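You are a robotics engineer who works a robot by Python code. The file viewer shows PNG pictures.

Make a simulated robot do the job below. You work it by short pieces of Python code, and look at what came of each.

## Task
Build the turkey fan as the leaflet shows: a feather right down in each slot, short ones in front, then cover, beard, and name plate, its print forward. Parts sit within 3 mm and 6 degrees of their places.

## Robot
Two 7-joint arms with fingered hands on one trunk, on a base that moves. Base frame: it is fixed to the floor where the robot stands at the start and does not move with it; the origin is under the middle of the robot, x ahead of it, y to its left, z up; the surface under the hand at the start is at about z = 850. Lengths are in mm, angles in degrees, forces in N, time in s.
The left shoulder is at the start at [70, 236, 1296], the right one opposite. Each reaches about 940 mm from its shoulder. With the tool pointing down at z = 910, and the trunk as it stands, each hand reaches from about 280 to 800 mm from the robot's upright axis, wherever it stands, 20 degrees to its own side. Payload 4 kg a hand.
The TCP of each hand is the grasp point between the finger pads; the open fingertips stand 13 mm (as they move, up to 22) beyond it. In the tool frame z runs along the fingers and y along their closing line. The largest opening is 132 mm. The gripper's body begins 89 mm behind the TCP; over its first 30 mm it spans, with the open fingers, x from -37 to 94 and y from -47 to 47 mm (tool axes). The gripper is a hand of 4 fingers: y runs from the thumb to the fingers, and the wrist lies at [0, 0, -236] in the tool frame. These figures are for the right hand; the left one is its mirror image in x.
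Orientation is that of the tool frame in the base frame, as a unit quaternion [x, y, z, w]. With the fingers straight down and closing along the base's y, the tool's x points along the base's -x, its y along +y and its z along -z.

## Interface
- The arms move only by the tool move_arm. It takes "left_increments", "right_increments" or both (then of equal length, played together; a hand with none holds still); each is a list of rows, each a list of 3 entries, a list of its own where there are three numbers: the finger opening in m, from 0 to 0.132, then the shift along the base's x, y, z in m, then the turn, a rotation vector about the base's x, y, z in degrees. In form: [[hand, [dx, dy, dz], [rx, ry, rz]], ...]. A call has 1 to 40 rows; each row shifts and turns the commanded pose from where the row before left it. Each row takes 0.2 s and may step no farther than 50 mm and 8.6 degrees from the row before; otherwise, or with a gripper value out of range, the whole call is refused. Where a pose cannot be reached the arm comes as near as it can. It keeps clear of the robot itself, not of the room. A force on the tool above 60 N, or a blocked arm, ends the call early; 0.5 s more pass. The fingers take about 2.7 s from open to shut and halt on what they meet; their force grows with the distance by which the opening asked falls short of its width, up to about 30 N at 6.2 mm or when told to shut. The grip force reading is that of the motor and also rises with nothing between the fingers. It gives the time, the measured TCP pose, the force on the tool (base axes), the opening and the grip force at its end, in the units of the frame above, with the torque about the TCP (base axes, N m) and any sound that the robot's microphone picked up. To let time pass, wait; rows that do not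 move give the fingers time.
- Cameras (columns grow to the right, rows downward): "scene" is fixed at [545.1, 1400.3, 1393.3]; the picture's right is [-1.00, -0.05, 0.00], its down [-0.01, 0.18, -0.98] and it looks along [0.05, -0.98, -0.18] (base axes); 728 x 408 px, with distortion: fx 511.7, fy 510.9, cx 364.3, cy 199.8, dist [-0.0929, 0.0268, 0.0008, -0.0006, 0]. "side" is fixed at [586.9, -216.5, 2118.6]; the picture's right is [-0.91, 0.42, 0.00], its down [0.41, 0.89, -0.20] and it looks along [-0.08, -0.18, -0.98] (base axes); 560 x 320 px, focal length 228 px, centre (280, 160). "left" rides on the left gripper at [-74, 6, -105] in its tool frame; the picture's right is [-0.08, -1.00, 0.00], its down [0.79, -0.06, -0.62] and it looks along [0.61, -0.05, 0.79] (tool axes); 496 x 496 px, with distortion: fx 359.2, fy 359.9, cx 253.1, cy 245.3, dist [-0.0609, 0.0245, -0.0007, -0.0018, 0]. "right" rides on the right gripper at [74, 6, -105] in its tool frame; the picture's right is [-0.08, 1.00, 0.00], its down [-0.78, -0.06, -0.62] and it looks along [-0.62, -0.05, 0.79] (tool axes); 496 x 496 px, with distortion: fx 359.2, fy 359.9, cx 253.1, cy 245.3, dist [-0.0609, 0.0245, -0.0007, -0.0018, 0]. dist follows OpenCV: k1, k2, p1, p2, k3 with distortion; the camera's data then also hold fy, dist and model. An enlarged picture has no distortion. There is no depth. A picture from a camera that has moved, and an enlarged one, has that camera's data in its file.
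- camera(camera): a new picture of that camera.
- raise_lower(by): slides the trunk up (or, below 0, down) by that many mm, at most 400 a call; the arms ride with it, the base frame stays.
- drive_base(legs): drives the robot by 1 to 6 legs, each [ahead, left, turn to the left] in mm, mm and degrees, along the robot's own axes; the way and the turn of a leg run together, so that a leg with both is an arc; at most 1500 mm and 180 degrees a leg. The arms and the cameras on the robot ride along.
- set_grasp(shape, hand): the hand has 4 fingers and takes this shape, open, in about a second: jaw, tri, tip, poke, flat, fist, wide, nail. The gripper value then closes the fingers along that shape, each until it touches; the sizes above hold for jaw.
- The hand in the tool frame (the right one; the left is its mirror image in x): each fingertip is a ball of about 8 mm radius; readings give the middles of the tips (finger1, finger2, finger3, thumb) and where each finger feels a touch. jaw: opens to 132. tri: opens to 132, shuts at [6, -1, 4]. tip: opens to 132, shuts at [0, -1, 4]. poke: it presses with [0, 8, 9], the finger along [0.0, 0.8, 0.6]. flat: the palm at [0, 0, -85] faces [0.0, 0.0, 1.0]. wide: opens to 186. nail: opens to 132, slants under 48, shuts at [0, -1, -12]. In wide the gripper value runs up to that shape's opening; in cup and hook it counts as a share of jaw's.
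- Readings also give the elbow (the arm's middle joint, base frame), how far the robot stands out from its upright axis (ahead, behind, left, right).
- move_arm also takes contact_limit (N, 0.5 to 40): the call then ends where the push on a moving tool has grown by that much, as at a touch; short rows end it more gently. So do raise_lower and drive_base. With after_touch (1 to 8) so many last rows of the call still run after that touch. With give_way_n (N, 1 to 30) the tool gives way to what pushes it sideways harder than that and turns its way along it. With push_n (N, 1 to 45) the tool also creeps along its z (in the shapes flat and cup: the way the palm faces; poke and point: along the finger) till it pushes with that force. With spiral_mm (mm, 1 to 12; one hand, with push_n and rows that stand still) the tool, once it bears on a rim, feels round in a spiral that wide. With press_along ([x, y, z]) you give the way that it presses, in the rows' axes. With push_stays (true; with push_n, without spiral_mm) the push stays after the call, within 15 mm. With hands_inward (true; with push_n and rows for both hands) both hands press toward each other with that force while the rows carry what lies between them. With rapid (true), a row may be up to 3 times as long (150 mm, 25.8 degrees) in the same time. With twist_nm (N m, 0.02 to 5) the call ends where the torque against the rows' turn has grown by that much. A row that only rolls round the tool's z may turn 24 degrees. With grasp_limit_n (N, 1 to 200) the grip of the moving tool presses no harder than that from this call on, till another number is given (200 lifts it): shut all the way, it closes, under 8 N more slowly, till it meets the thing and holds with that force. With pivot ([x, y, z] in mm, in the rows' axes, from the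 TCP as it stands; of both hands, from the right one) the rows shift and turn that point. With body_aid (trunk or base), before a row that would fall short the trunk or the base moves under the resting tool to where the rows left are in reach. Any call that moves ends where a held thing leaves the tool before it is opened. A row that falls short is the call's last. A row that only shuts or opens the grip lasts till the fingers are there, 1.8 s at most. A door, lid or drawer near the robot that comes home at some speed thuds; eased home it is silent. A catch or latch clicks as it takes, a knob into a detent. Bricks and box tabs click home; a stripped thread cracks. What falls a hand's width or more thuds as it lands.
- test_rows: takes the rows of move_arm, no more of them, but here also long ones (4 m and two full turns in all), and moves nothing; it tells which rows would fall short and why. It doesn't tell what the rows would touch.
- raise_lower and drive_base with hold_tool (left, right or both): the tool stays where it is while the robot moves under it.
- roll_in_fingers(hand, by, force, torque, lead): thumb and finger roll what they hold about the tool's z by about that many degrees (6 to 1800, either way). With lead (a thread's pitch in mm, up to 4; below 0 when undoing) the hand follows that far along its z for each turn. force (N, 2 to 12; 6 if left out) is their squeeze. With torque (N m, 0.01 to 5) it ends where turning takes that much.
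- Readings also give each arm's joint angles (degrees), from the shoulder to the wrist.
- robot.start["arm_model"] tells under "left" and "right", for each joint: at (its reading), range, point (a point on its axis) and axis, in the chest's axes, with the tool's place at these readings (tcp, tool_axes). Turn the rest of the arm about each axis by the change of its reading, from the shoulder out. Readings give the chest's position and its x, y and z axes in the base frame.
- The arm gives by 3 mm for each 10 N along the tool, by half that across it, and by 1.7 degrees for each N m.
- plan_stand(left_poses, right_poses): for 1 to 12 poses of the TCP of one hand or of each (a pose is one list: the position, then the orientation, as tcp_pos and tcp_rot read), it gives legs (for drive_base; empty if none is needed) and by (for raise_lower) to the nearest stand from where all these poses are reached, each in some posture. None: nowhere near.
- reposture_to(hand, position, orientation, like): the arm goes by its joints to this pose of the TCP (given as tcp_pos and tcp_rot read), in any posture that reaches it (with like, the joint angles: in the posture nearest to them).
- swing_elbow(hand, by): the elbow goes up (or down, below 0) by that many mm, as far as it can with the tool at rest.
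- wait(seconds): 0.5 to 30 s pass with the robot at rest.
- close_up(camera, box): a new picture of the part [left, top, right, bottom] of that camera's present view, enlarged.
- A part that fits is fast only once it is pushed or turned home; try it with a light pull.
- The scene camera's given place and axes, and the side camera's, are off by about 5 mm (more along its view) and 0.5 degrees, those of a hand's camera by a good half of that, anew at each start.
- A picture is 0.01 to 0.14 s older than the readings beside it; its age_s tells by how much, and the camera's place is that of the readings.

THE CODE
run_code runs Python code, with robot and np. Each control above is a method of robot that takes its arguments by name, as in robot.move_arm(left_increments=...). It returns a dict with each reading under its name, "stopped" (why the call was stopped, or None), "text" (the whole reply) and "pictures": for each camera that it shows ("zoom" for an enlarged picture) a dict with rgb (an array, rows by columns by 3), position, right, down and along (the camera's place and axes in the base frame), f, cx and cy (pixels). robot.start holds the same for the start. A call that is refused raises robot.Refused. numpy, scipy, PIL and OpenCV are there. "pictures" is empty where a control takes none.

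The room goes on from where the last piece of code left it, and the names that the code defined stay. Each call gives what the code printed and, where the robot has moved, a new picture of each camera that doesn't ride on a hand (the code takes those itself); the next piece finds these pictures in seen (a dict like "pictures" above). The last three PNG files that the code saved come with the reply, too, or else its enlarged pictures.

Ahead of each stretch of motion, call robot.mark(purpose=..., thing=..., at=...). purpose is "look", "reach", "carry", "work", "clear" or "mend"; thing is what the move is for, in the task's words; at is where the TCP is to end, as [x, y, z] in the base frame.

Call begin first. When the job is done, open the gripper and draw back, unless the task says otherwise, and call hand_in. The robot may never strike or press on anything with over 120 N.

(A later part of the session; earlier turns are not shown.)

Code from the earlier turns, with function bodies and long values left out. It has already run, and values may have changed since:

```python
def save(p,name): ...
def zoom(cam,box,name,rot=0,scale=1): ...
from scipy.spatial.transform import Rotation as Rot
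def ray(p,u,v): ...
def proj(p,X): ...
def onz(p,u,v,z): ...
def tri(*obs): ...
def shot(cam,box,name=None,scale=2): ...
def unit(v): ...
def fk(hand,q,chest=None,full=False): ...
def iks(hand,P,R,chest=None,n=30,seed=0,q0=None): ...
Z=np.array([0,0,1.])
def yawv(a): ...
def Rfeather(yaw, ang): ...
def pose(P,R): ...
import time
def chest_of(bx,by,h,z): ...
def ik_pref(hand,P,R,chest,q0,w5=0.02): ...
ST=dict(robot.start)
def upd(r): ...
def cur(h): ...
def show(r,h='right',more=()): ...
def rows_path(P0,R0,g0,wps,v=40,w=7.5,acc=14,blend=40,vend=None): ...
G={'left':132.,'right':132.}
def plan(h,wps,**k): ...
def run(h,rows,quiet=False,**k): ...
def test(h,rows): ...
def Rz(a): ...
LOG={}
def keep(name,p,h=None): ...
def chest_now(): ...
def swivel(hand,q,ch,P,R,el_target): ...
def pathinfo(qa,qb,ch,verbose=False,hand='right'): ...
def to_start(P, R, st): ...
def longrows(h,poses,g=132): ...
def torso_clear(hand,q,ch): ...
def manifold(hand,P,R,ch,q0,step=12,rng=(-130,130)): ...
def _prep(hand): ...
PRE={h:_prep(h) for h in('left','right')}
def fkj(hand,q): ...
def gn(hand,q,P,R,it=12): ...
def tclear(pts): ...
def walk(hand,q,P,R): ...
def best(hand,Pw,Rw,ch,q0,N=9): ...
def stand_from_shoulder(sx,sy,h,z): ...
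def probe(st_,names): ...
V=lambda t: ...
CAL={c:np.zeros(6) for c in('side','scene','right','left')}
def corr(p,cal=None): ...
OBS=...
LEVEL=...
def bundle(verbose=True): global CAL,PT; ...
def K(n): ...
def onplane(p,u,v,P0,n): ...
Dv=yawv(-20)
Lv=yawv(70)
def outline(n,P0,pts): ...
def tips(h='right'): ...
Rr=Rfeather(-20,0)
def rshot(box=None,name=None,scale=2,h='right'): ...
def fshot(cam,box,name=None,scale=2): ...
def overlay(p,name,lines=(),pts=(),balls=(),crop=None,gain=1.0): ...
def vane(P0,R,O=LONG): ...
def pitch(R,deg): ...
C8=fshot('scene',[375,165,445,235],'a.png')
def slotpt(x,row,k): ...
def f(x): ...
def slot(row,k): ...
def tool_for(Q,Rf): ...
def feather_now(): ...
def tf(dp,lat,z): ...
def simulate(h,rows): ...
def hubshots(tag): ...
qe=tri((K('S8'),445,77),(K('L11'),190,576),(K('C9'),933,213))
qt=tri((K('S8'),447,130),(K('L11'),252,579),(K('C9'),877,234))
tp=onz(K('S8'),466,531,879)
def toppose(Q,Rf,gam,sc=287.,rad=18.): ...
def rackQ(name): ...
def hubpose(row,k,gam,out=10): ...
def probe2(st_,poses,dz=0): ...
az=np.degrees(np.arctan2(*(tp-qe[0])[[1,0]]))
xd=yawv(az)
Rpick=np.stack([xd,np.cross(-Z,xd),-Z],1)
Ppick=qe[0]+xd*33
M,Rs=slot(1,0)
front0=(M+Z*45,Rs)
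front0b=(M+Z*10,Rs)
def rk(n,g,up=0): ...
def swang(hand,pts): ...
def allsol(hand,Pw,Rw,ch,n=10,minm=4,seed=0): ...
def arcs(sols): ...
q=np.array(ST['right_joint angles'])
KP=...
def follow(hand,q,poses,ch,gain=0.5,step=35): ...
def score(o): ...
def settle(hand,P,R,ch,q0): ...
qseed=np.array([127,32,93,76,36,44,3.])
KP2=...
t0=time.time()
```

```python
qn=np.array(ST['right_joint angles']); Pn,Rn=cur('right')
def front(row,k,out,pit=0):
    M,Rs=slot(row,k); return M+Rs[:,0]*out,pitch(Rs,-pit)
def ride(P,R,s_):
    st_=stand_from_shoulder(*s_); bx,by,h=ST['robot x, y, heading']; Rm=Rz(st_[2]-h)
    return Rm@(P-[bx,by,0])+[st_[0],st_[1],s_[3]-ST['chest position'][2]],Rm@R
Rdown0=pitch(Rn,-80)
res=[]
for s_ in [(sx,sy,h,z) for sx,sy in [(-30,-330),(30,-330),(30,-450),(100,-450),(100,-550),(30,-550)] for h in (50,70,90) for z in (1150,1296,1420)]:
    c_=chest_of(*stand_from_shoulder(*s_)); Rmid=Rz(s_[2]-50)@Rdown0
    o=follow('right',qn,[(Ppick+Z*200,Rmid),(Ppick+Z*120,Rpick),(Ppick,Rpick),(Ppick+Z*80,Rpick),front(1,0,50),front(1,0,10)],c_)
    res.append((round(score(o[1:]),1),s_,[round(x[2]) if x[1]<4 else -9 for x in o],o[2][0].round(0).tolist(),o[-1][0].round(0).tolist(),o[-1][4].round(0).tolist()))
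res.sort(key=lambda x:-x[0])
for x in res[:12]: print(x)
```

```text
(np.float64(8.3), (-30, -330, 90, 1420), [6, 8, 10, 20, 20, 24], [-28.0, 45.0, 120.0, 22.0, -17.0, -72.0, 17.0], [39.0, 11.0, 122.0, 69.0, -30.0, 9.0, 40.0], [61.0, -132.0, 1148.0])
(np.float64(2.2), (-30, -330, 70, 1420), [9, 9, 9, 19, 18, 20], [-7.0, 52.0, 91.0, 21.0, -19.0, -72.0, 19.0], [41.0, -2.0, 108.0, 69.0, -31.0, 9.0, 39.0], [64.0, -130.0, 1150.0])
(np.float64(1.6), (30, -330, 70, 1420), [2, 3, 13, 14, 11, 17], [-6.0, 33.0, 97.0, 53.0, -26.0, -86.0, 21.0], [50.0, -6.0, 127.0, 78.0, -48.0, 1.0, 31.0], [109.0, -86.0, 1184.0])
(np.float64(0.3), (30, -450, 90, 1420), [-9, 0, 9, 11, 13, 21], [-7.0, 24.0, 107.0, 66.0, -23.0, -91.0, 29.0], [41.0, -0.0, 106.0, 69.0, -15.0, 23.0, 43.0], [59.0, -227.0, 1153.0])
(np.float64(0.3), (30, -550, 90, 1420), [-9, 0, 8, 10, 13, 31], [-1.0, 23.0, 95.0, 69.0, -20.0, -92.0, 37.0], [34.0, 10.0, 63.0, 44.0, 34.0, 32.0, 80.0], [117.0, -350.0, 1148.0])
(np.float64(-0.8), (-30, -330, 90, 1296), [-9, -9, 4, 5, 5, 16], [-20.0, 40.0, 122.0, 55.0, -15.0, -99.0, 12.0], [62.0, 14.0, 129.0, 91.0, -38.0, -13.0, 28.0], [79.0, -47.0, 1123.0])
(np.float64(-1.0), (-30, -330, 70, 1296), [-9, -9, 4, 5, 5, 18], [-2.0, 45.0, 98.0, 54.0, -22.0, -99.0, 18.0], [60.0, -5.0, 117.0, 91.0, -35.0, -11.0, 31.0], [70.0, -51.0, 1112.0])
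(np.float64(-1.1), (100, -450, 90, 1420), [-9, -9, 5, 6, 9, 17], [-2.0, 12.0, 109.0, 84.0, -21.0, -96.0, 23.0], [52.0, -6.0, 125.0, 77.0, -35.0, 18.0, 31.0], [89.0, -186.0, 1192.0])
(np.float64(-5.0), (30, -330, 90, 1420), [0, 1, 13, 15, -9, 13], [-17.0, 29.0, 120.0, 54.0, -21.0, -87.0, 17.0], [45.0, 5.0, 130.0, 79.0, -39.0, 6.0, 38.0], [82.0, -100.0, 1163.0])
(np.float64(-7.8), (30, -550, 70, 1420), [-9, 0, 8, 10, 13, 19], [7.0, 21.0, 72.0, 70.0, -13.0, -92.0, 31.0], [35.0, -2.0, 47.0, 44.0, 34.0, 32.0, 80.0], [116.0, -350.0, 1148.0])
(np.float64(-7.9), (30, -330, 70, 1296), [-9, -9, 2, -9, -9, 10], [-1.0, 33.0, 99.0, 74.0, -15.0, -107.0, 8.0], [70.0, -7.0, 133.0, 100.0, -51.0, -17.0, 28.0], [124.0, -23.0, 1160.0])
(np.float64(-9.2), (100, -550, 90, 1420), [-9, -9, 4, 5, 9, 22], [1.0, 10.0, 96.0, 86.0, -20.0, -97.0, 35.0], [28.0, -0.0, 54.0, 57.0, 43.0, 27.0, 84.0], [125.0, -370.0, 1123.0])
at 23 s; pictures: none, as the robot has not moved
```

```python
print(' '*22,' '.join('%5s'%k for k in KP2))
for sx,sy,h in [(sx,sy,h) for sy in (-600,-540,-480) for sx in (60,110) for h in (55,70,85)]:
    c_=chest_of(*stand_from_shoulder(sx,sy,h,1455))
    print('%22s'%str((sx,sy,h)),' '.join('%5d'%settle('right',P,R,c_,qseed)[0] for P,R in KP2.values()))
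for s_ in [(100,-540,60,1455),(100,-540,75,1455)]:
    c_=chest_of(*stand_from_shoulder(*s_)); print(s_)
    for k,(P,R) in {'pick':(Ppick,Rpick),'f0':front(1,0,10),'f+22':front(1,1,10),'f-22':front(1,-1,10),'f-44':front(1,-2,10)}.items(): print('  ',k,arcs(allsol('right',P,R,c_,n=14)))
```

```text
A1+45 A1+20 A3+20 A4+35    A6 B0-30    B2 B5-20    B5  h-65  h-44  h-22  h-11  h+11  h+22  h+33  h+55  h+65
        (60, -600, 55)     4    25    24     9    25    37    31    24    24    10    18    17    16     4    -9    -9    -9    -9
        (60, -600, 70)    -9    18    14    -9    16    45    24    27    -9    27    24    24    21     8    -9    -9    -9    -9
        (60, -600, 85)    -9     7    -9    -9    -9    43     8    -9    -9    11    16    23    25    12    -9    -9    -9    -9
       (110, -600, 55)     3    25    24    10    34    34    31    35    26    16    21    19    13    12    -9    -9    -9    -9
       (110, -600, 70)    -9    18    15    -9    24    35    26    33     7    26    24    26    23    17    -9    -9    -9    -9
       (110, -600, 85)    -9     8     3    -9     9    35    13    14    -9    13    17    24    25    20    -9    -9    -9    -9
        (60, -540, 55)    -9    22    20    -9    25    40    26    15     8    17    23    19    17    13    -9    -9    -9    -9
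        (60, -540, 70)    -9    11     4    -9    -9    48    15     9    -9    19    20    26    25    16    -9    -9    -9    -9
        (60, -540, 85)    -9    -9    -9    -9    -9    41    -9    -9    -9     2    10    21    21    20    -9    -9    -9    -9
       (110, -540, 55)    -9    21    20    -9    29    38    28    38    14    24    26    22    18    11    12    -9    -9    -9
       (110, -540, 70)    -9    12     7    -9    16    38    19    24    -9    19    20    26    27    19    16    -9    -9    -9
       (110, -540, 85)    -9     0    -9    -9    -9    39    -9    -9    -9     5    12    22    22    24    17    -9    -9    -9
        (60, -480, 55)    -9    16    10    -9    13    43    18    -9    -9    25    24    23    20    15    11    -9    -9    -9
        (60, -480, 70)    -9     2    -9    -9    -9    45    -9    -9    -9     9    15    23    24    19    12    -9    -9    -9
        (60, -480, 85)    -9    -9    -9    -9    -9    39    -9    -9    -9    -9     3    17    18    27    15    -9    -9    -9
       (110, -480, 55)    -9    16    12    -9    22    44    23    27    -9    27    23    26    22    13    15    -9    -9    -9
       (110, -480, 70)    -9     4    -9    -9    -9    44     5    -9    -9    11    16    23    23    21    18    -9    -9    -9
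       (110, -480, 85)    -9    -9    -9    -9    -9    41    -9    -9    -9    -9     6    19    19    27    22    -9    -9    -9
(100, -540, 60, 1455)
   pick 129..61 m21 [63, 22, 122, 73, 63, -17, -106] | 19..-20 m25 [9, 12, 53, 74, 57, -89, -30] | -64..-140 m22 [-22, 65, 1, 73, -62, -16, 146]
   f0 -22..-74 m11 [37, 16, -86, 26, 72, -64, 157] | -105..173 m25 [57, 23, -111, 44, -52, -89, -83] | 27..-5 m18 [28, -3, 3, 35, 65, 16, 113]
   f+22 3..3 m7 [41, -3, 104, 9, -55, 48, -27] | 2..-78 m14 [41, 11, -94, 17, 54, -69, 154] | -107..116 m29 [56, 15, -115, 32, -42, -82, -114]
   f-22 -18..-18 m4 [26, 12, -45, 33, 79, -27, 157] | -97..-175 m22 [55, 27, -109, 49, -59, -93, -53] | 18..-9 m20 [20, -2, 6, 47, 61, 15, 130]
   f-44 -68..-173 m22 [46, 31, -122, 49, 59, -93, -130] | 17..0 m19 [16, -2, 9, 49, 59, 18, 152]
(100, -540, 75, 1455)
   pick 124..62 m18 [56, 33, 126, 72, 66, -22, -102] | 19..-20 m25 [6, 14, 69, 74, 57, -89, -30] | -64..-133 m20 [-45, 58, 25, 73, -60, -15, 147] | -73..-82 m7 [151, 140, -134, 68, -76, -40, 128]
   f0 38..-67 m24 [27, 2, 25, 39, 59, 22, 106] | -106..154 m26 [52, 34, -102, 42, -55, -88, -79] | 99..99 m5 [52, -1, 141, 37, -63, 18, -8]
   f+22 -4..-4 m5 [40, 8, 114, 8, -54, 49, -27] | 123..58 m22 [39, 1, 45, 25, 49, 42, 74] | 74..61 m21 [45, -1, 114, 29, -46, 42, -16] | 15..-86 m15 [38, 23, -86, 21, 52, -73, 157] | -109..130 m31 [52, 29, -105, 33, -40, -83, -116]
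   f-22 26..-18 m24 [20, 1, 24, 49, 58, 18, 127] | -96..-174 m22 [49, 39, -98, 49, -58, -93, -53]
   f-44 22..1 m22 [17, -1, 31, 52, 53, 22, 146] | -63..-176 m21 [46, 40, -99, 50, -58, -93, -29] | 99..99 m8 [49, -3, 139, 48, -60, 16, 49]
at 23 s; pictures: none, as the robot has not moved
```

```python
for s_ in [(-30,-330,50,1296),(-30,-330,50,1200),(30,-380,70,1296),(30,-380,70,1400)]:
    c_=chest_of(*stand_from_shoulder(*s_)); print(s_)
    for k,(P,R) in {'pick':(Ppick,Rpick),'f0':front(1,0,10),'f-22':front(1,-1,10),'f+22':front(1,1,10)}.items(): print('  ',k,arcs(allsol('right',P,R,c_,n=14)))
```

```text
(-30, -330, 50, 1296)
   pick 155..-153 m15 [80, 62, 131, 32, 67, 24, -119] | 139..-156 m23 [81, 82, -123, 39, -60, 30, 128] | 166..160 m8 [97, 62, 138, 47, 46, 37, -141] | -163..-172 m8 [-57, 105, -14, 53, -24, 43, 160] | -157..154 m22 [29, 47, 50, 37, 62, -92, -55]
   f0 -123..-123 m6 [72, 58, -136, 83, 78, -79, 164] | 6..-93 m39 [3, 17, 8, 90, 43, -16, 97]
   f-22 112..112 m5 [77, -6, 141, 89, -60, -30, 36] | 3..-100 m40 [-1, 17, 12, 92, 40, -15, 122]
   f+22 9..-125 m37 [8, 15, 5, 86, 45, -13, 74] | -140..-148 m6 [89, 47, -140, 83, -57, -85, -95]
(-30, -330, 50, 1200)
   pick 153..140 m25 [113, 56, 116, 53, 59, 37, -135] | -168..-171 m7 [153, 67, 140, 62, -29, 46, 159] | 169..158 m28 [119, 56, 118, 56, 49, 41, -142] | 171..160 m13 [-49, 123, -57, 62, 29, 46, -158] | -139..-172 m30 [-23, 107, -28, 56, -51, 40, 141]
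   f0 7..-83 m38 [6, 20, 9, 102, 45, -28, 89] | -136..-134 m6 [-59, 119, 14, 105, -1, -86, -128]
   f-22 5..-97 m39 [1, 20, 14, 105, 41, -28, 114] | -139..-145 m12 [-54, 121, 3, 107, -4, -86, -98]
   f+22 11..-79 m36 [11, 17, 6, 98, 47, -25, 64] | -119..-119 m4 [89, 60, -142, 93, 76, -83, 135] | -131..-139 m8 [103, 54, -138, 95, -68, -85, -95]
(30, -380, 70, 1296)
   pick 132..111 m23 [97, 63, 116, 71, 60, 13, -135] | -7..7 m6 [0, 29, 88, 79, 1, -109, 2] | 168..111 m29 [105, 65, 115, 72, 54, 17, -139] | -7..7 m6 [0, 29, 88, 79, 1, -109, 2] | -150..-164 m18 [54, 111, -108, 75, -41, 24, 154] | 169..150 m17 [-48, 112, -71, 76, 34, 26, -154] | 168..110 m28 [112, 66, 114, 74, 49, 20, -143] | -7..7 m6 [0, 29, 89, 79, 0, -109, 3]
   f0 -117..-130 m16 [81, 76, -126, 98, -30, -98, -105] | -52..4 m31 [-1, 11, 21, 96, 52, -14, 90] | 109..109 m7 [77, -5, 140, 95, -55, -15, 17]
   f-22 103..103 m8 [73, -4, 138, 98, -55, -17, 45] | 4..-51 m31 [-7, 14, 21, 98, 53, -16, 116] | -129..-121 m15 [69, 78, -113, 98, -50, -100, -66] | -133..-131 m16 [83, 78, -130, 100, -37, -99, -74]
   f+22 -46..8 m31 [4, 10, 19, 90, 53, -11, 67] | 111..111 m6 [77, -6, 140, 90, -54, -11, -9] | -123..-117 m16 [69, 72, -110, 92, -38, -98, -124] | -129..-124 m17 [79, 72, -126, 94, -15, -97, -140]
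(30, -380, 70, 1400)
   pick 115..-128 m26 [6, 34, 81, 55, 57, -88, -48] | 169..169 m4 [115, 82, 143, 65, 14, 28, -166] | -45..-115 m10 [139, 124, -132, 46, -73, -19, 110]
   f0 -141..-135 m20 [56, 60, -109, 75, -56, -95, -73] | -60..7 m31 [2, 8, 23, 77, 49, 0, 101] | 98..98 m10 [60, -4, 136, 76, -53, -3, 19]
   f-22 -145..-141 m19 [62, 66, -125, 84, -17, -95, -79] | -65..2 m31 [-3, 9, 24, 79, 48, 0, 125] | 95..95 m9 [58, -2, 137, 78, -55, -5, 45]
   f+22 106..99 m12 [59, -4, 134, 70, -52, 2, -7] | 18..-54 m30 [7, 8, 21, 70, 51, 3, 79] | -115..-126 m12 [45, 54, -115, 63, 72, -89, 153] | -131..-151 m23 [58, 54, -110, 68, -58, -92, -94]
at 23 s; pictures: none, as the robot has not moved
```

```python
def jpath(hand,qa,qb,ch,n=6): return [fk(hand,qa+(qb-qa)*s,ch) for s in np.linspace(0,1,n+1)[1:]]
for s_ in [(110,-540,60,1455),(110,-540,70,1455),(110,-500,65,1455)]:
    st_=stand_from_shoulder(*s_); c_=chest_of(*st_); print(s_)
    sol=[x for x in allsol('right',Ppick+Z*130,Rpick,c_,n=14) if 60<x[0]<170 and x[1][2]>0]; b=max(sol,key=lambda x:x[2]); print('  hover',b[0].round(),b[1].round(0),b[2].round())
    jp=jpath('right',qn,b[1],c_,5)
    seqm=jp[:-1]+[(Ppick+Z*130,Rpick),(Ppick,Rpick),(Ppick+Z*60,Rpick)]
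    if s_[2]==60:
        for P,R in jp: print('     ',P.round(0),R[:,2].round(2),R[:,0].round(2))
    for k in (0,1,-1): print('   f',k,probe2(st_,seqm+[front(1,k,50),front(1,k,8)]))
    print('   then',probe2(st_,seqm+[front(1,0,50),(front(1,0,100)[0]-[120,0,0],Rs),rk('B0',-30,60),rk('B0',-30),hubpose(1,-3,-30,-26)]))
```

```text
(110, -540, 60, 1455)
  hover 127.0 [  93.   26.  122.   97.   57.   -1. -130.] 25.0
      [ 709. -757. 1293.] [ 0.95 -0.31 -0.09] [0.13 0.12 0.98]
      [ 714. -761. 1211.] [ 0.86 -0.4  -0.32] [0.43 0.22 0.88]
      [ 695. -721. 1113.] [ 0.69 -0.36 -0.63] [0.73 0.36 0.59]
      [ 640. -645. 1029.] [ 0.4  -0.19 -0.9 ] [0.75 0.63 0.2 ]
      [ 549. -558.  988.] [-0. -0. -1.] [ 0.37  0.93 -0.  ]
   f 0 every row is in reach
   f 1 every row is in reach
   f -1 every row is in reach
   then SHORT: row 9, 10, 11, 12 (row 9: the arm would meet the robot's body; short by 97.0 mm and 0.0 degrees; alt posture; )
(110, -540, 70, 1455)
  hover 126.0 [  93.   36.  121.   97.   57.   -1. -130.] 26.0
   f 0 every row is in reach
   f 1 every row is in reach
   f -1 every row is in reach
   then SHORT: row 9, 10, 11, 12 (row 9: joint 2, 3 at its end ; short by 43.0 mm and 0.0 degrees; alt posture; )
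(110, -500, 65, 1455)
  hover 125.0 [  92.   36.  120.   96.   58.   -1. -134.] 26.0
   f 0 every row is in reach
   f 1 every row is in reach
   f -1 SHORT: row 8 (row 8: joint 3 at its end ; short by 165.0 mm and 59.0 degrees; alt posture; )
   then SHORT: row 9, 10, 11, 12 (row 9: the arm would meet the robot's body; short by 76.0 mm and 0.0 degrees; alt posture; )
at 23 s; pictures: scene, side
```

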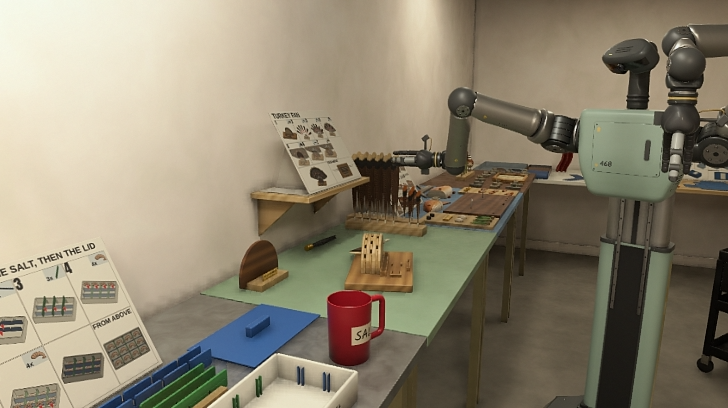

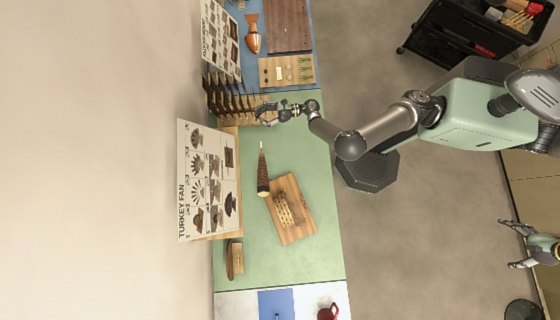

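```python
SM=(110,-540,60,1455); stM=stand_from_shoulder(*SM); cM=chest_of(*stM)
def to_now(P,R,st_):
    bx,by,h=ST['robot x, y, heading']; Rm=Rz(h-st_[2]); return Rm@(np.array(P)-[st_[0],st_[1],0])+[bx,by,0],Rm@R
def leg_to(st_):
    bx,by,h=ST['robot x, y, heading']; t=np.radians(st_[2]-h); net=(Rz(-h)@np.array([st_[0]-bx,st_[1]-by,0]))[:2]
    al=np.linalg.solve(V(t),net) if abs(t)>1e-4 else net; return [float(al[0]),float(al[1]),float(st_[2]-h)]
robot.mark(purpose='mend',thing='fallen long feather 1',at=[float(x) for x in Ppick])
r=robot.raise_lower(by=159); show(r,'right',('chest pos','trunk'))
qn=np.array(ST['right_joint angles']); Pn,Rn=cur('right')
jp=[to_now(P,R,stM) for P,R in jpath('right',qn,np.array([93,26,122,97,57,-1,-130.]),cM,5)]
Pe,Re=to_now(Ppick+Z*130,Rpick,stM)
fr=[.1,.27,.5,.75]
wps=[(Pn+(Pe-Pn)*s+Dv*25*np.sin(np.pi*s),jp[i][1],35.6) for i,s in enumerate(fr)]+[(Pe,Re,35.6)]
for P,R,g in wps: print(P.round(0),round(P@Dv),round(P@Lv))
rows=plan('right',wps,v=40); test('right',rows); print(leg_to(stM))
```

```text
stop: None | t 25.8 | P [ 514.9 -603.1 1333.5] x [0.023, -0.026, 0.999] z [0.957, -0.288, -0.03] | F [0.1, 0.5, 1.2] T [0.0, -0.01, 0.02] | w 0.1 g 12.5 | q [117.5, 37.6, 124.0, 119.6, -61.3, -82.0, 8.0]
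   > trunk travel left (down, up): [-936.0, 4.0]
   > chest position: [-251.4, -232.1, 1457.1]
[ 511. -588. 1299.] 681 -378
[ 501. -562. 1240.] 663 -357
[ 480. -523. 1161.] 630 -328
[ 445. -477. 1074.] 581 -296
[ 399. -427.  988.] 521 -265
21 rows: every row is in reach
right fingertips at the last pose, as now bent (base frame): [[409.0, -407.0, 986.0], [405.0, -431.0, 983.0], [385.0, -446.0, 987.0], [395.0, -425.0, 987.0]]
[-130.71035087346428, -245.76467229483134, 10.0]
at 26 s; pictures: scene, side
```

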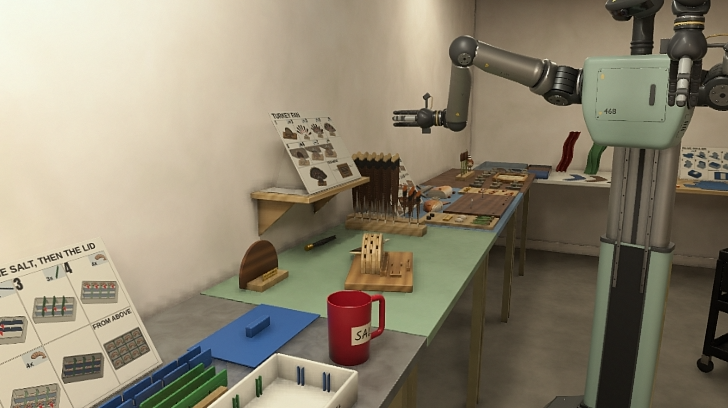

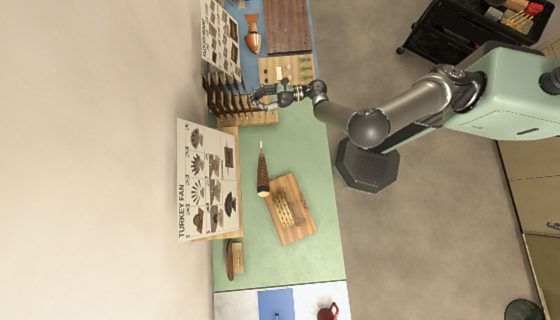

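```python
S9=LOG['S9']=fshot('side',[235,70,305,120],'a.png'); print(tips())
P,R=cur('right'); overlay(S9,'a.png',[np.array([P+R@[0,y,z] for z in (13,-100)]) for y in (-40,-20,0,20,40)]+[np.array([P+R@[0,y,z] for y in (-50,50)]) for z in (5,-15,-35,-55)],gain=1.4)
G['right']=0
wps=[(P,R,132) for P,R,g in wps]
r=run('right',plan('right',wps,v=40))
r=robot.set_grasp(shape='nail',hand='right'); show(r); print(tips()); G['right']=132
r=robot.drive_base(legs=[leg_to(stM)]); show(r,'right',('elbow','robot x','chest pos'))
R12=LOG['R12']=rshot(None); save(R12,'b.png')
```

```text
[[ 23.   -2.3   2.8]
 [ -0.5   7.2   6.2]
 [-23.   -2.3   2.2]
 [ -0.4  -5.    2.2]]
stop: None | t 30.4 | P [ 398.9 -427.9  989.2] x [0.522, 0.853, 0.006] z [0.001, 0.007, -1.0] | F [-0.3, 0.0, -0.5] T [-0.02, -0.01, -0.01] | w 132.2 g 0.0 | q [93.6, 26.4, 121.2, 97.4, 57.4, -1.2, -131.2]
   > right joints allow a turn about the tool's z of: [350.0, -50.0]
stop: None | t 31.3 | P [ 398.9 -428.   989.4] x [0.522, 0.853, 0.005] z [0.002, 0.005, -1.0] | F [-0.6, -0.6, 0.8] T [-0.03, -0.04, 0.0] | w 132.2 g 0.0 | q [93.6, 26.5, 121.2, 97.5, 57.3, -1.3, -131.2]
[[ 22.5 100.4 -10.4]
 [  0.   74.    4.4]
 [-23.2  98.2  -8.8]
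 [  0.1 -76.1   4.3]]
stop: None | t 33.9 | P [ 551.  -557.1  989.2] x [0.361, 0.932, 0.007] z [-0.0, 0.007, -1.0] | F [-0.2, 0.9, 0.6] T [0.0, -0.02, -0.03] | w 132.2 g 0.1 | q [93.6, 26.5, 121.2, 97.5, 57.3, -1.2, -131.2]
   > left_elbow: [-347.1, -83.4, 1719.1]
   > right_elbow: [414.5, -364.1, 1455.5]
   > robot x, y, heading: [-129.4, -479.3, 60.2]
   > chest position: [-123.5, -478.2, 1454.6]
at 34 s; pictures: scene, side, a.png, b.png
```

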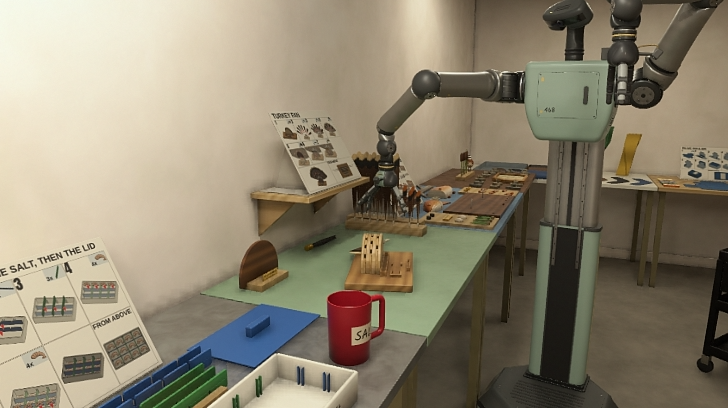

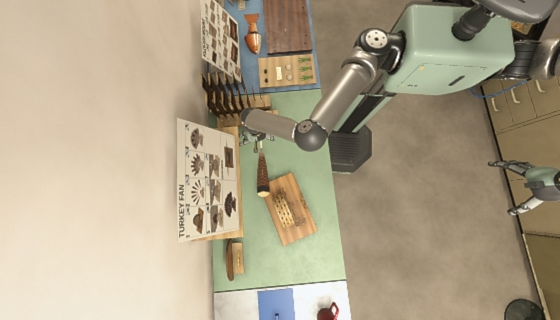

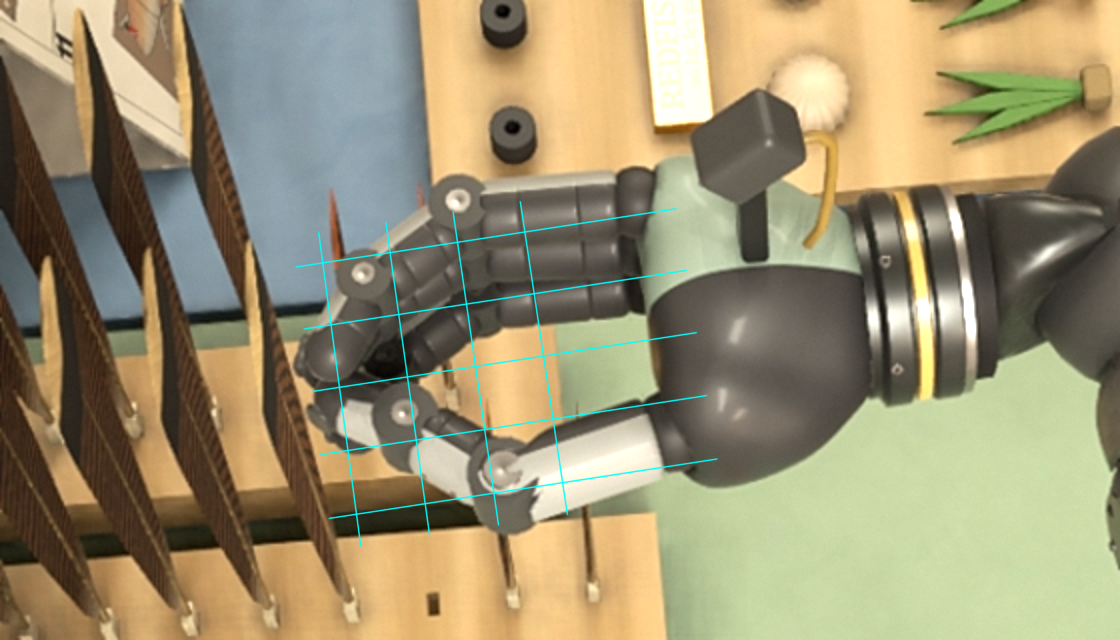

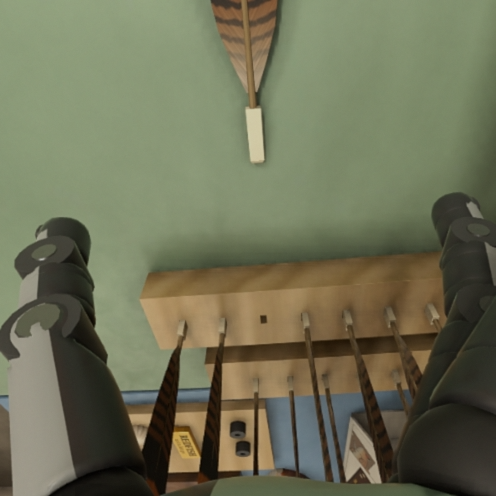

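```python
R13=LOG['R13']=rshot([205,80,305,180],'a.png')
R14=LOG['R14']=rshot([130,245,330,445],'b.png')
L12=LOG['L12']=rshot(None,h='left'); save(L12,'c.png')
```

```text
at 34 s; pictures: a.png, b.png, c.png
```

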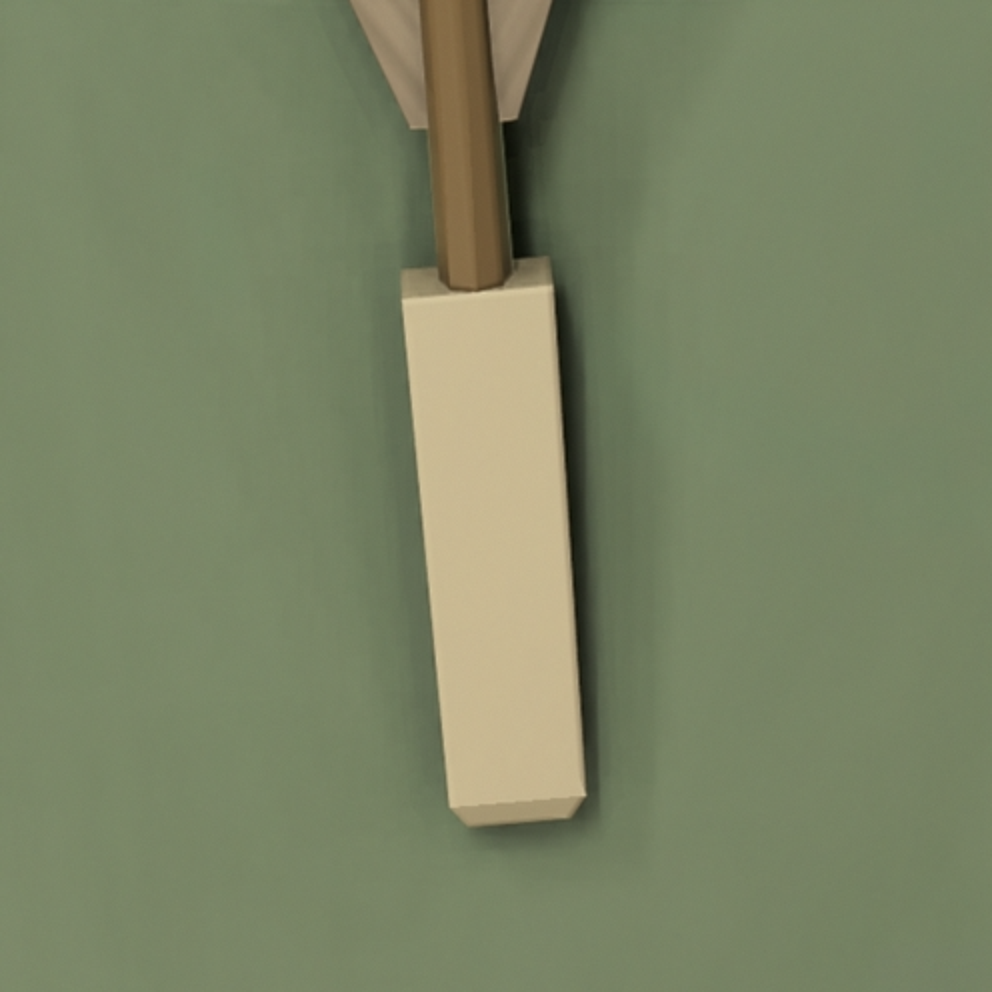

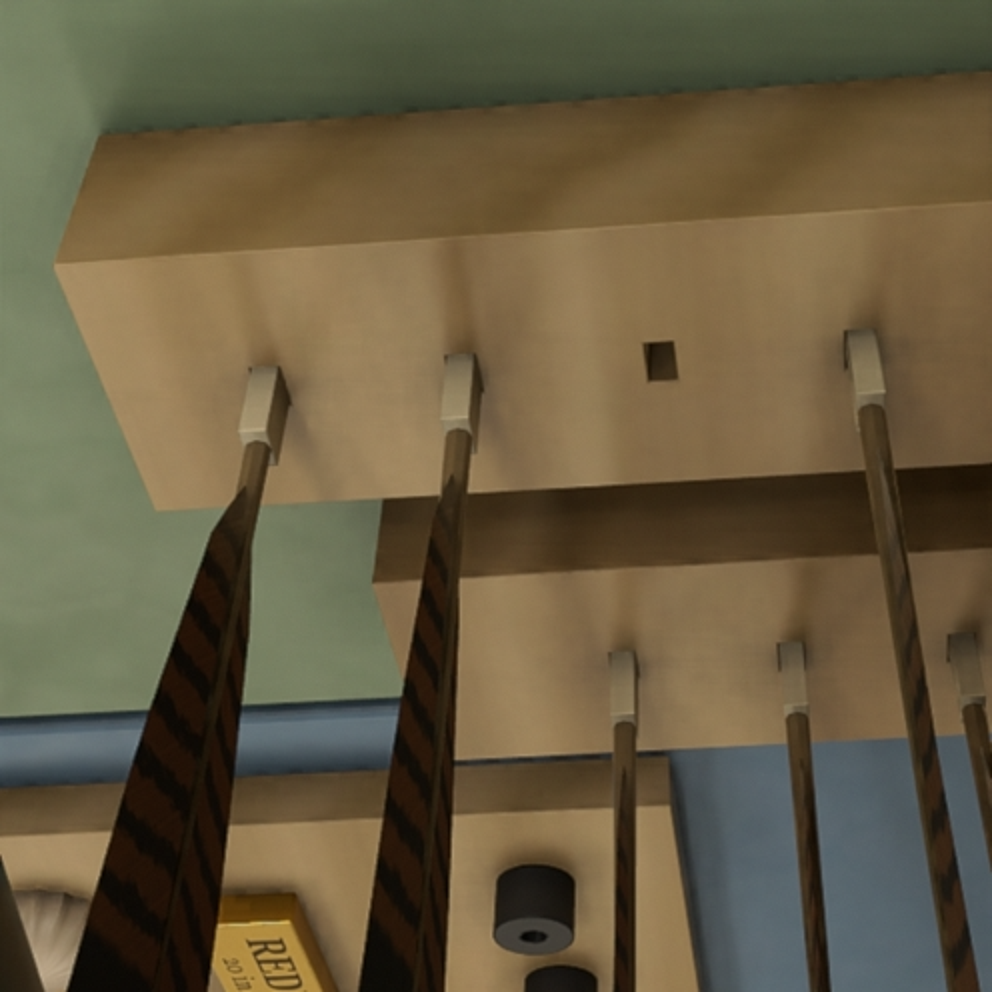

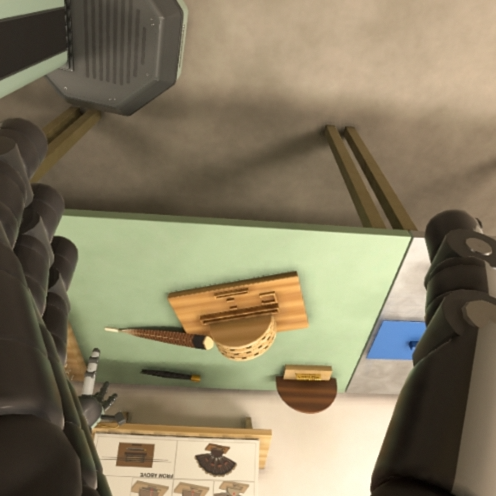

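```python
LOG['C8']=C8
OBS['rA_FLb'].append(('R14',101,134)); OBS['rA_FLt'].append(('R14',55,265)); OBS['rA_FRt'].append(('R14',157,510)); OBS['rB_FLt'].append(('R14',373,583))
OBS['holeA0']=[('R14',660,361),('C8',627,698),('S9',434,604),('f1ac',863,535)]; LEVEL[1].append('holeA0')
OBS['qtop']=[('R13',478,293),('C9',877,228),('S8',447,130)]
OBS['qend']=[('R13',518,801),('C9',930,206)]
bundle(False); print(CAL)
for k in('holeA0','qtop','qend','rA_FLb','rA_FLt','As0_fb','Bs0_fb','bFL','r1_20'): print(k,PT[k],round(PT[k]@Dv,1),round(PT[k]@Lv,1))
a=onz(K('R13'),478,293,858.4); b=onz(K('R13'),518,801,855.1); print(a,b,np.linalg.norm(a-b),np.degrees(np.arctan2(*(a-b)[[1,0]])))
print(np.linalg.norm(onz(K('R13'),403,300,858.4)-onz(K('R13'),553,286,858.4)))
```

```text
{'side': array([-2.84, -0.43, -3.03, -0.25,  0.03,  0.23]), 'scene': array([ 1.5 ,  1.84,  2.45, -0.24,  0.02, -0.18]), 'right': array([-2.69, -1.98, -3.92,  0.16, -0.09,  0.02]), 'left': array([ 2.84, -1.88,  6.93,  0.12, -0.  , -0.06])}
holeA0 [ 483.43 -711.05  884.15] 697.5 -502.8
qtop [ 550.81 -550.32  858.4 ] 705.8 -328.7
qend [ 537.18 -585.28  855.13] 705.0 -366.3
rA_FLb [ 399.21 -642.96  850.76] 595.0 -467.6
rA_FLt [ 398.97 -643.14  884.07] 594.9 -467.9
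As0_fb [ 413.83 -685.32  884.12] 623.3 -502.4
Bs0_fb [ 432.65 -796.17  884.18] 678.9 -600.2
bFL [468.86  -9.9  872.57] 444.0 151.1
r1_20 [ 608.98 -152.27  970.86] 624.3 65.2
[ 550.75 -550.38  858.4 ] [ 537.14 -585.37  855.1 ] 37.685762384114085 68.7411549054052
9.984277763503783
at 34 s; pictures: none, as the robot has not moved
```

```python
xd=yawv(68.7); Rpick=np.stack([xd,np.cross(-Z,xd),-Z],1); Pq=a-xd*5.5; Pq[2]=872
Pq=Pq+Rpick[:,1]*1.0
rows=plan('right',[(Pq,Rpick,22)],v=11,acc=5)
r=run('right',rows+[[.022,[0,0,0],[0,0,0]]]*2); print(len(rows),tips())
R15=LOG['R15']=rshot([170,150,340,320],'a.png')
C10=fshot('scene',[360,215,420,260],'b.png')
```

```text
stop: None | t 37.3 | P [ 549.2 -555.5  871. ] x [0.364, 0.931, -0.004] z [0.001, -0.004, -1.0] | F [0.2, 0.8, 0.4] T [-0.02, 0.0, 0.01] | w 22.3 g 0.0 | q [73.4, 26.5, 131.1, 80.4, 54.7, -9.4, -117.7]
   > left_mean force: [0.06, -0.02, -0.09]
   > right_mean force: [0.48, -0.19, -0.22]
   > right joints allow a turn about the tool's z of: [300.0, -80.0]
13 [[ 23.5 101.9 -11.7]
 [  0.2  17.6 -11. ]
 [-22.9  99.6  -9.4]
 [  0.2 -21.9 -13.2]]
at 37 s; pictures: scene, side, a.png, b.png
```

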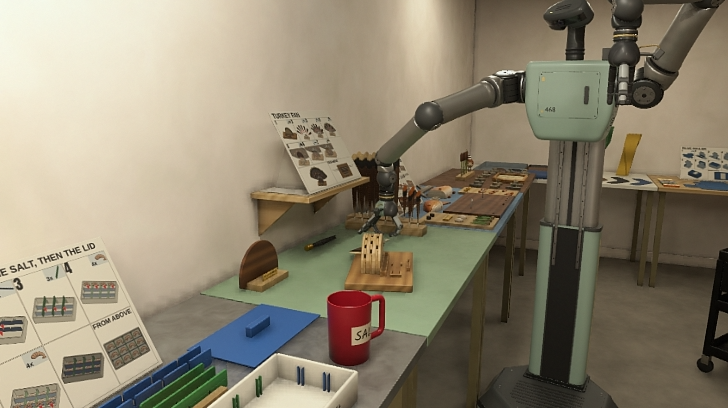

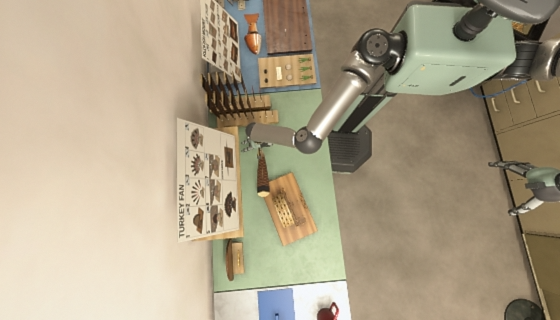

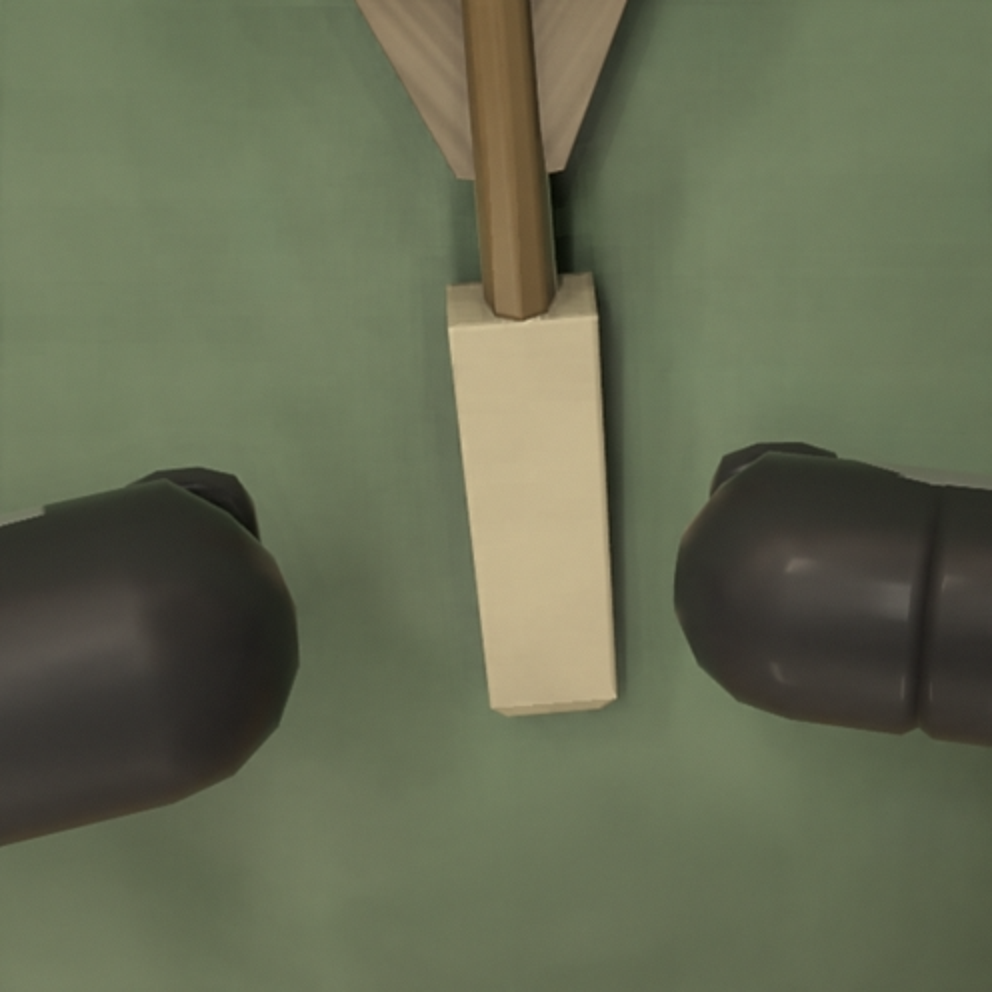

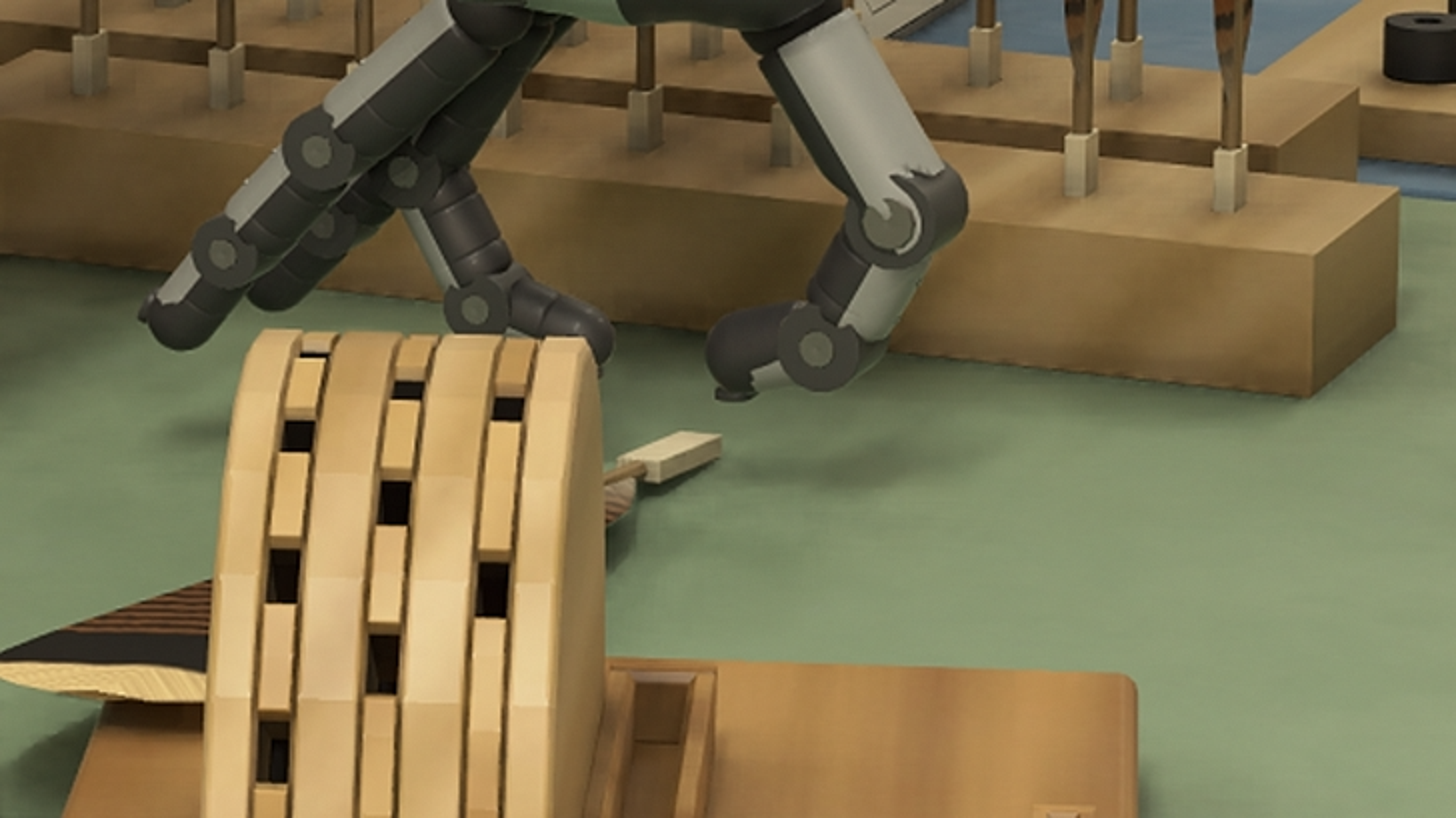

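```python
P,R=cur('right'); a2=onz(K('R15'),523,322,858.6); b2=onz(K('R15'),553,704,855.3); print(R.T@(a2-P),R.T@(b2-P),np.linalg.norm(a2-b2))
Pq2=np.array([*(a2-xd*5.5+Rpick[:,1]*1.5)[:2],854.0])
r=run('right',plan('right',[(Pq2,Rpick,22)],v=8,acc=4))
r=run('right',[[.022,[0,0,0],[0,0,0]]]*5,push_n=3)
r=run('right',[[0.0,[0,0,0],[0,0,0]]]*3,push_n=3,grasp_limit_n=5); print(tips())
R16=LOG['R16']=rshot([170,190,340,360],'a.png')
C10=fshot('scene',[360,215,420,260],'b.png')
```

```text
[ 5.   -0.31 12.38] [-32.93  -0.44  15.83] 38.07908758662449
stop: None | t 38.4 | P [ 549.6 -557.7  854.6] x [0.364, 0.931, -0.003] z [-0.001, -0.003, -1.0] | F [0.6, -0.1, 0.2] T [-0.02, 0.0, -0.01] | w 21.6 g 0.1 | q [68.5, 25.2, 129.6, 76.5, 56.5, -12.3, -113.2]
   > right joints allow a turn about the tool's z of: [300.0, -330.0]
stop: None | t 39.9 | P [ 551.9 -555.9  849.2] x [0.366, 0.931, 0.004] z [-0.001, 0.004, -1.0] | F [1.4, -0.3, 0.6] T [-0.01, 0.0, 0.02] | w 21.6 g 0.0 | q [67.7, 25.7, 130.2, 75.3, 56.5, -12.4, -112.9]
   > left_mean force: [-0.02, 0.02, -0.02]
   > right_mean force: [0.2, -0.12, 0.12]
   > right joints allow a turn about the tool's z of: [300.0, -330.0]
stop: None | t 42.2 | P [ 553.4 -556.8  851.8] x [0.361, 0.932, 0.001] z [0.015, -0.004, -1.0] | F [2.7, -1.2, 5.0] T [-0.2, -0.39, 0.05] | w 4.5 g 5.1 | q [68.0, 25.0, 129.9, 76.3, 55.4, -13.2, -112.9]
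   > left_mean force: [-0.02, 0.08, -0.11]
   > right_mean force: [2.28, -0.76, 4.56]
   > right_touch: [[22.9, 91.9, 2.6], [-0.5, 3.0, -4.5], [-23.0, 91.0, 2.6], [0.0, -6.9, -5.0]]
   > right joints allow a turn about the tool's z of: [300.0, -330.0]
[[ 23.7  92.2  -3.3]
 [ -0.3   8.7 -10.7]
 [-23.4  92.1  -3.6]
 [  0.1 -13.4 -13.2]]
at 42 s; pictures: scene, side, a.png, b.png
```

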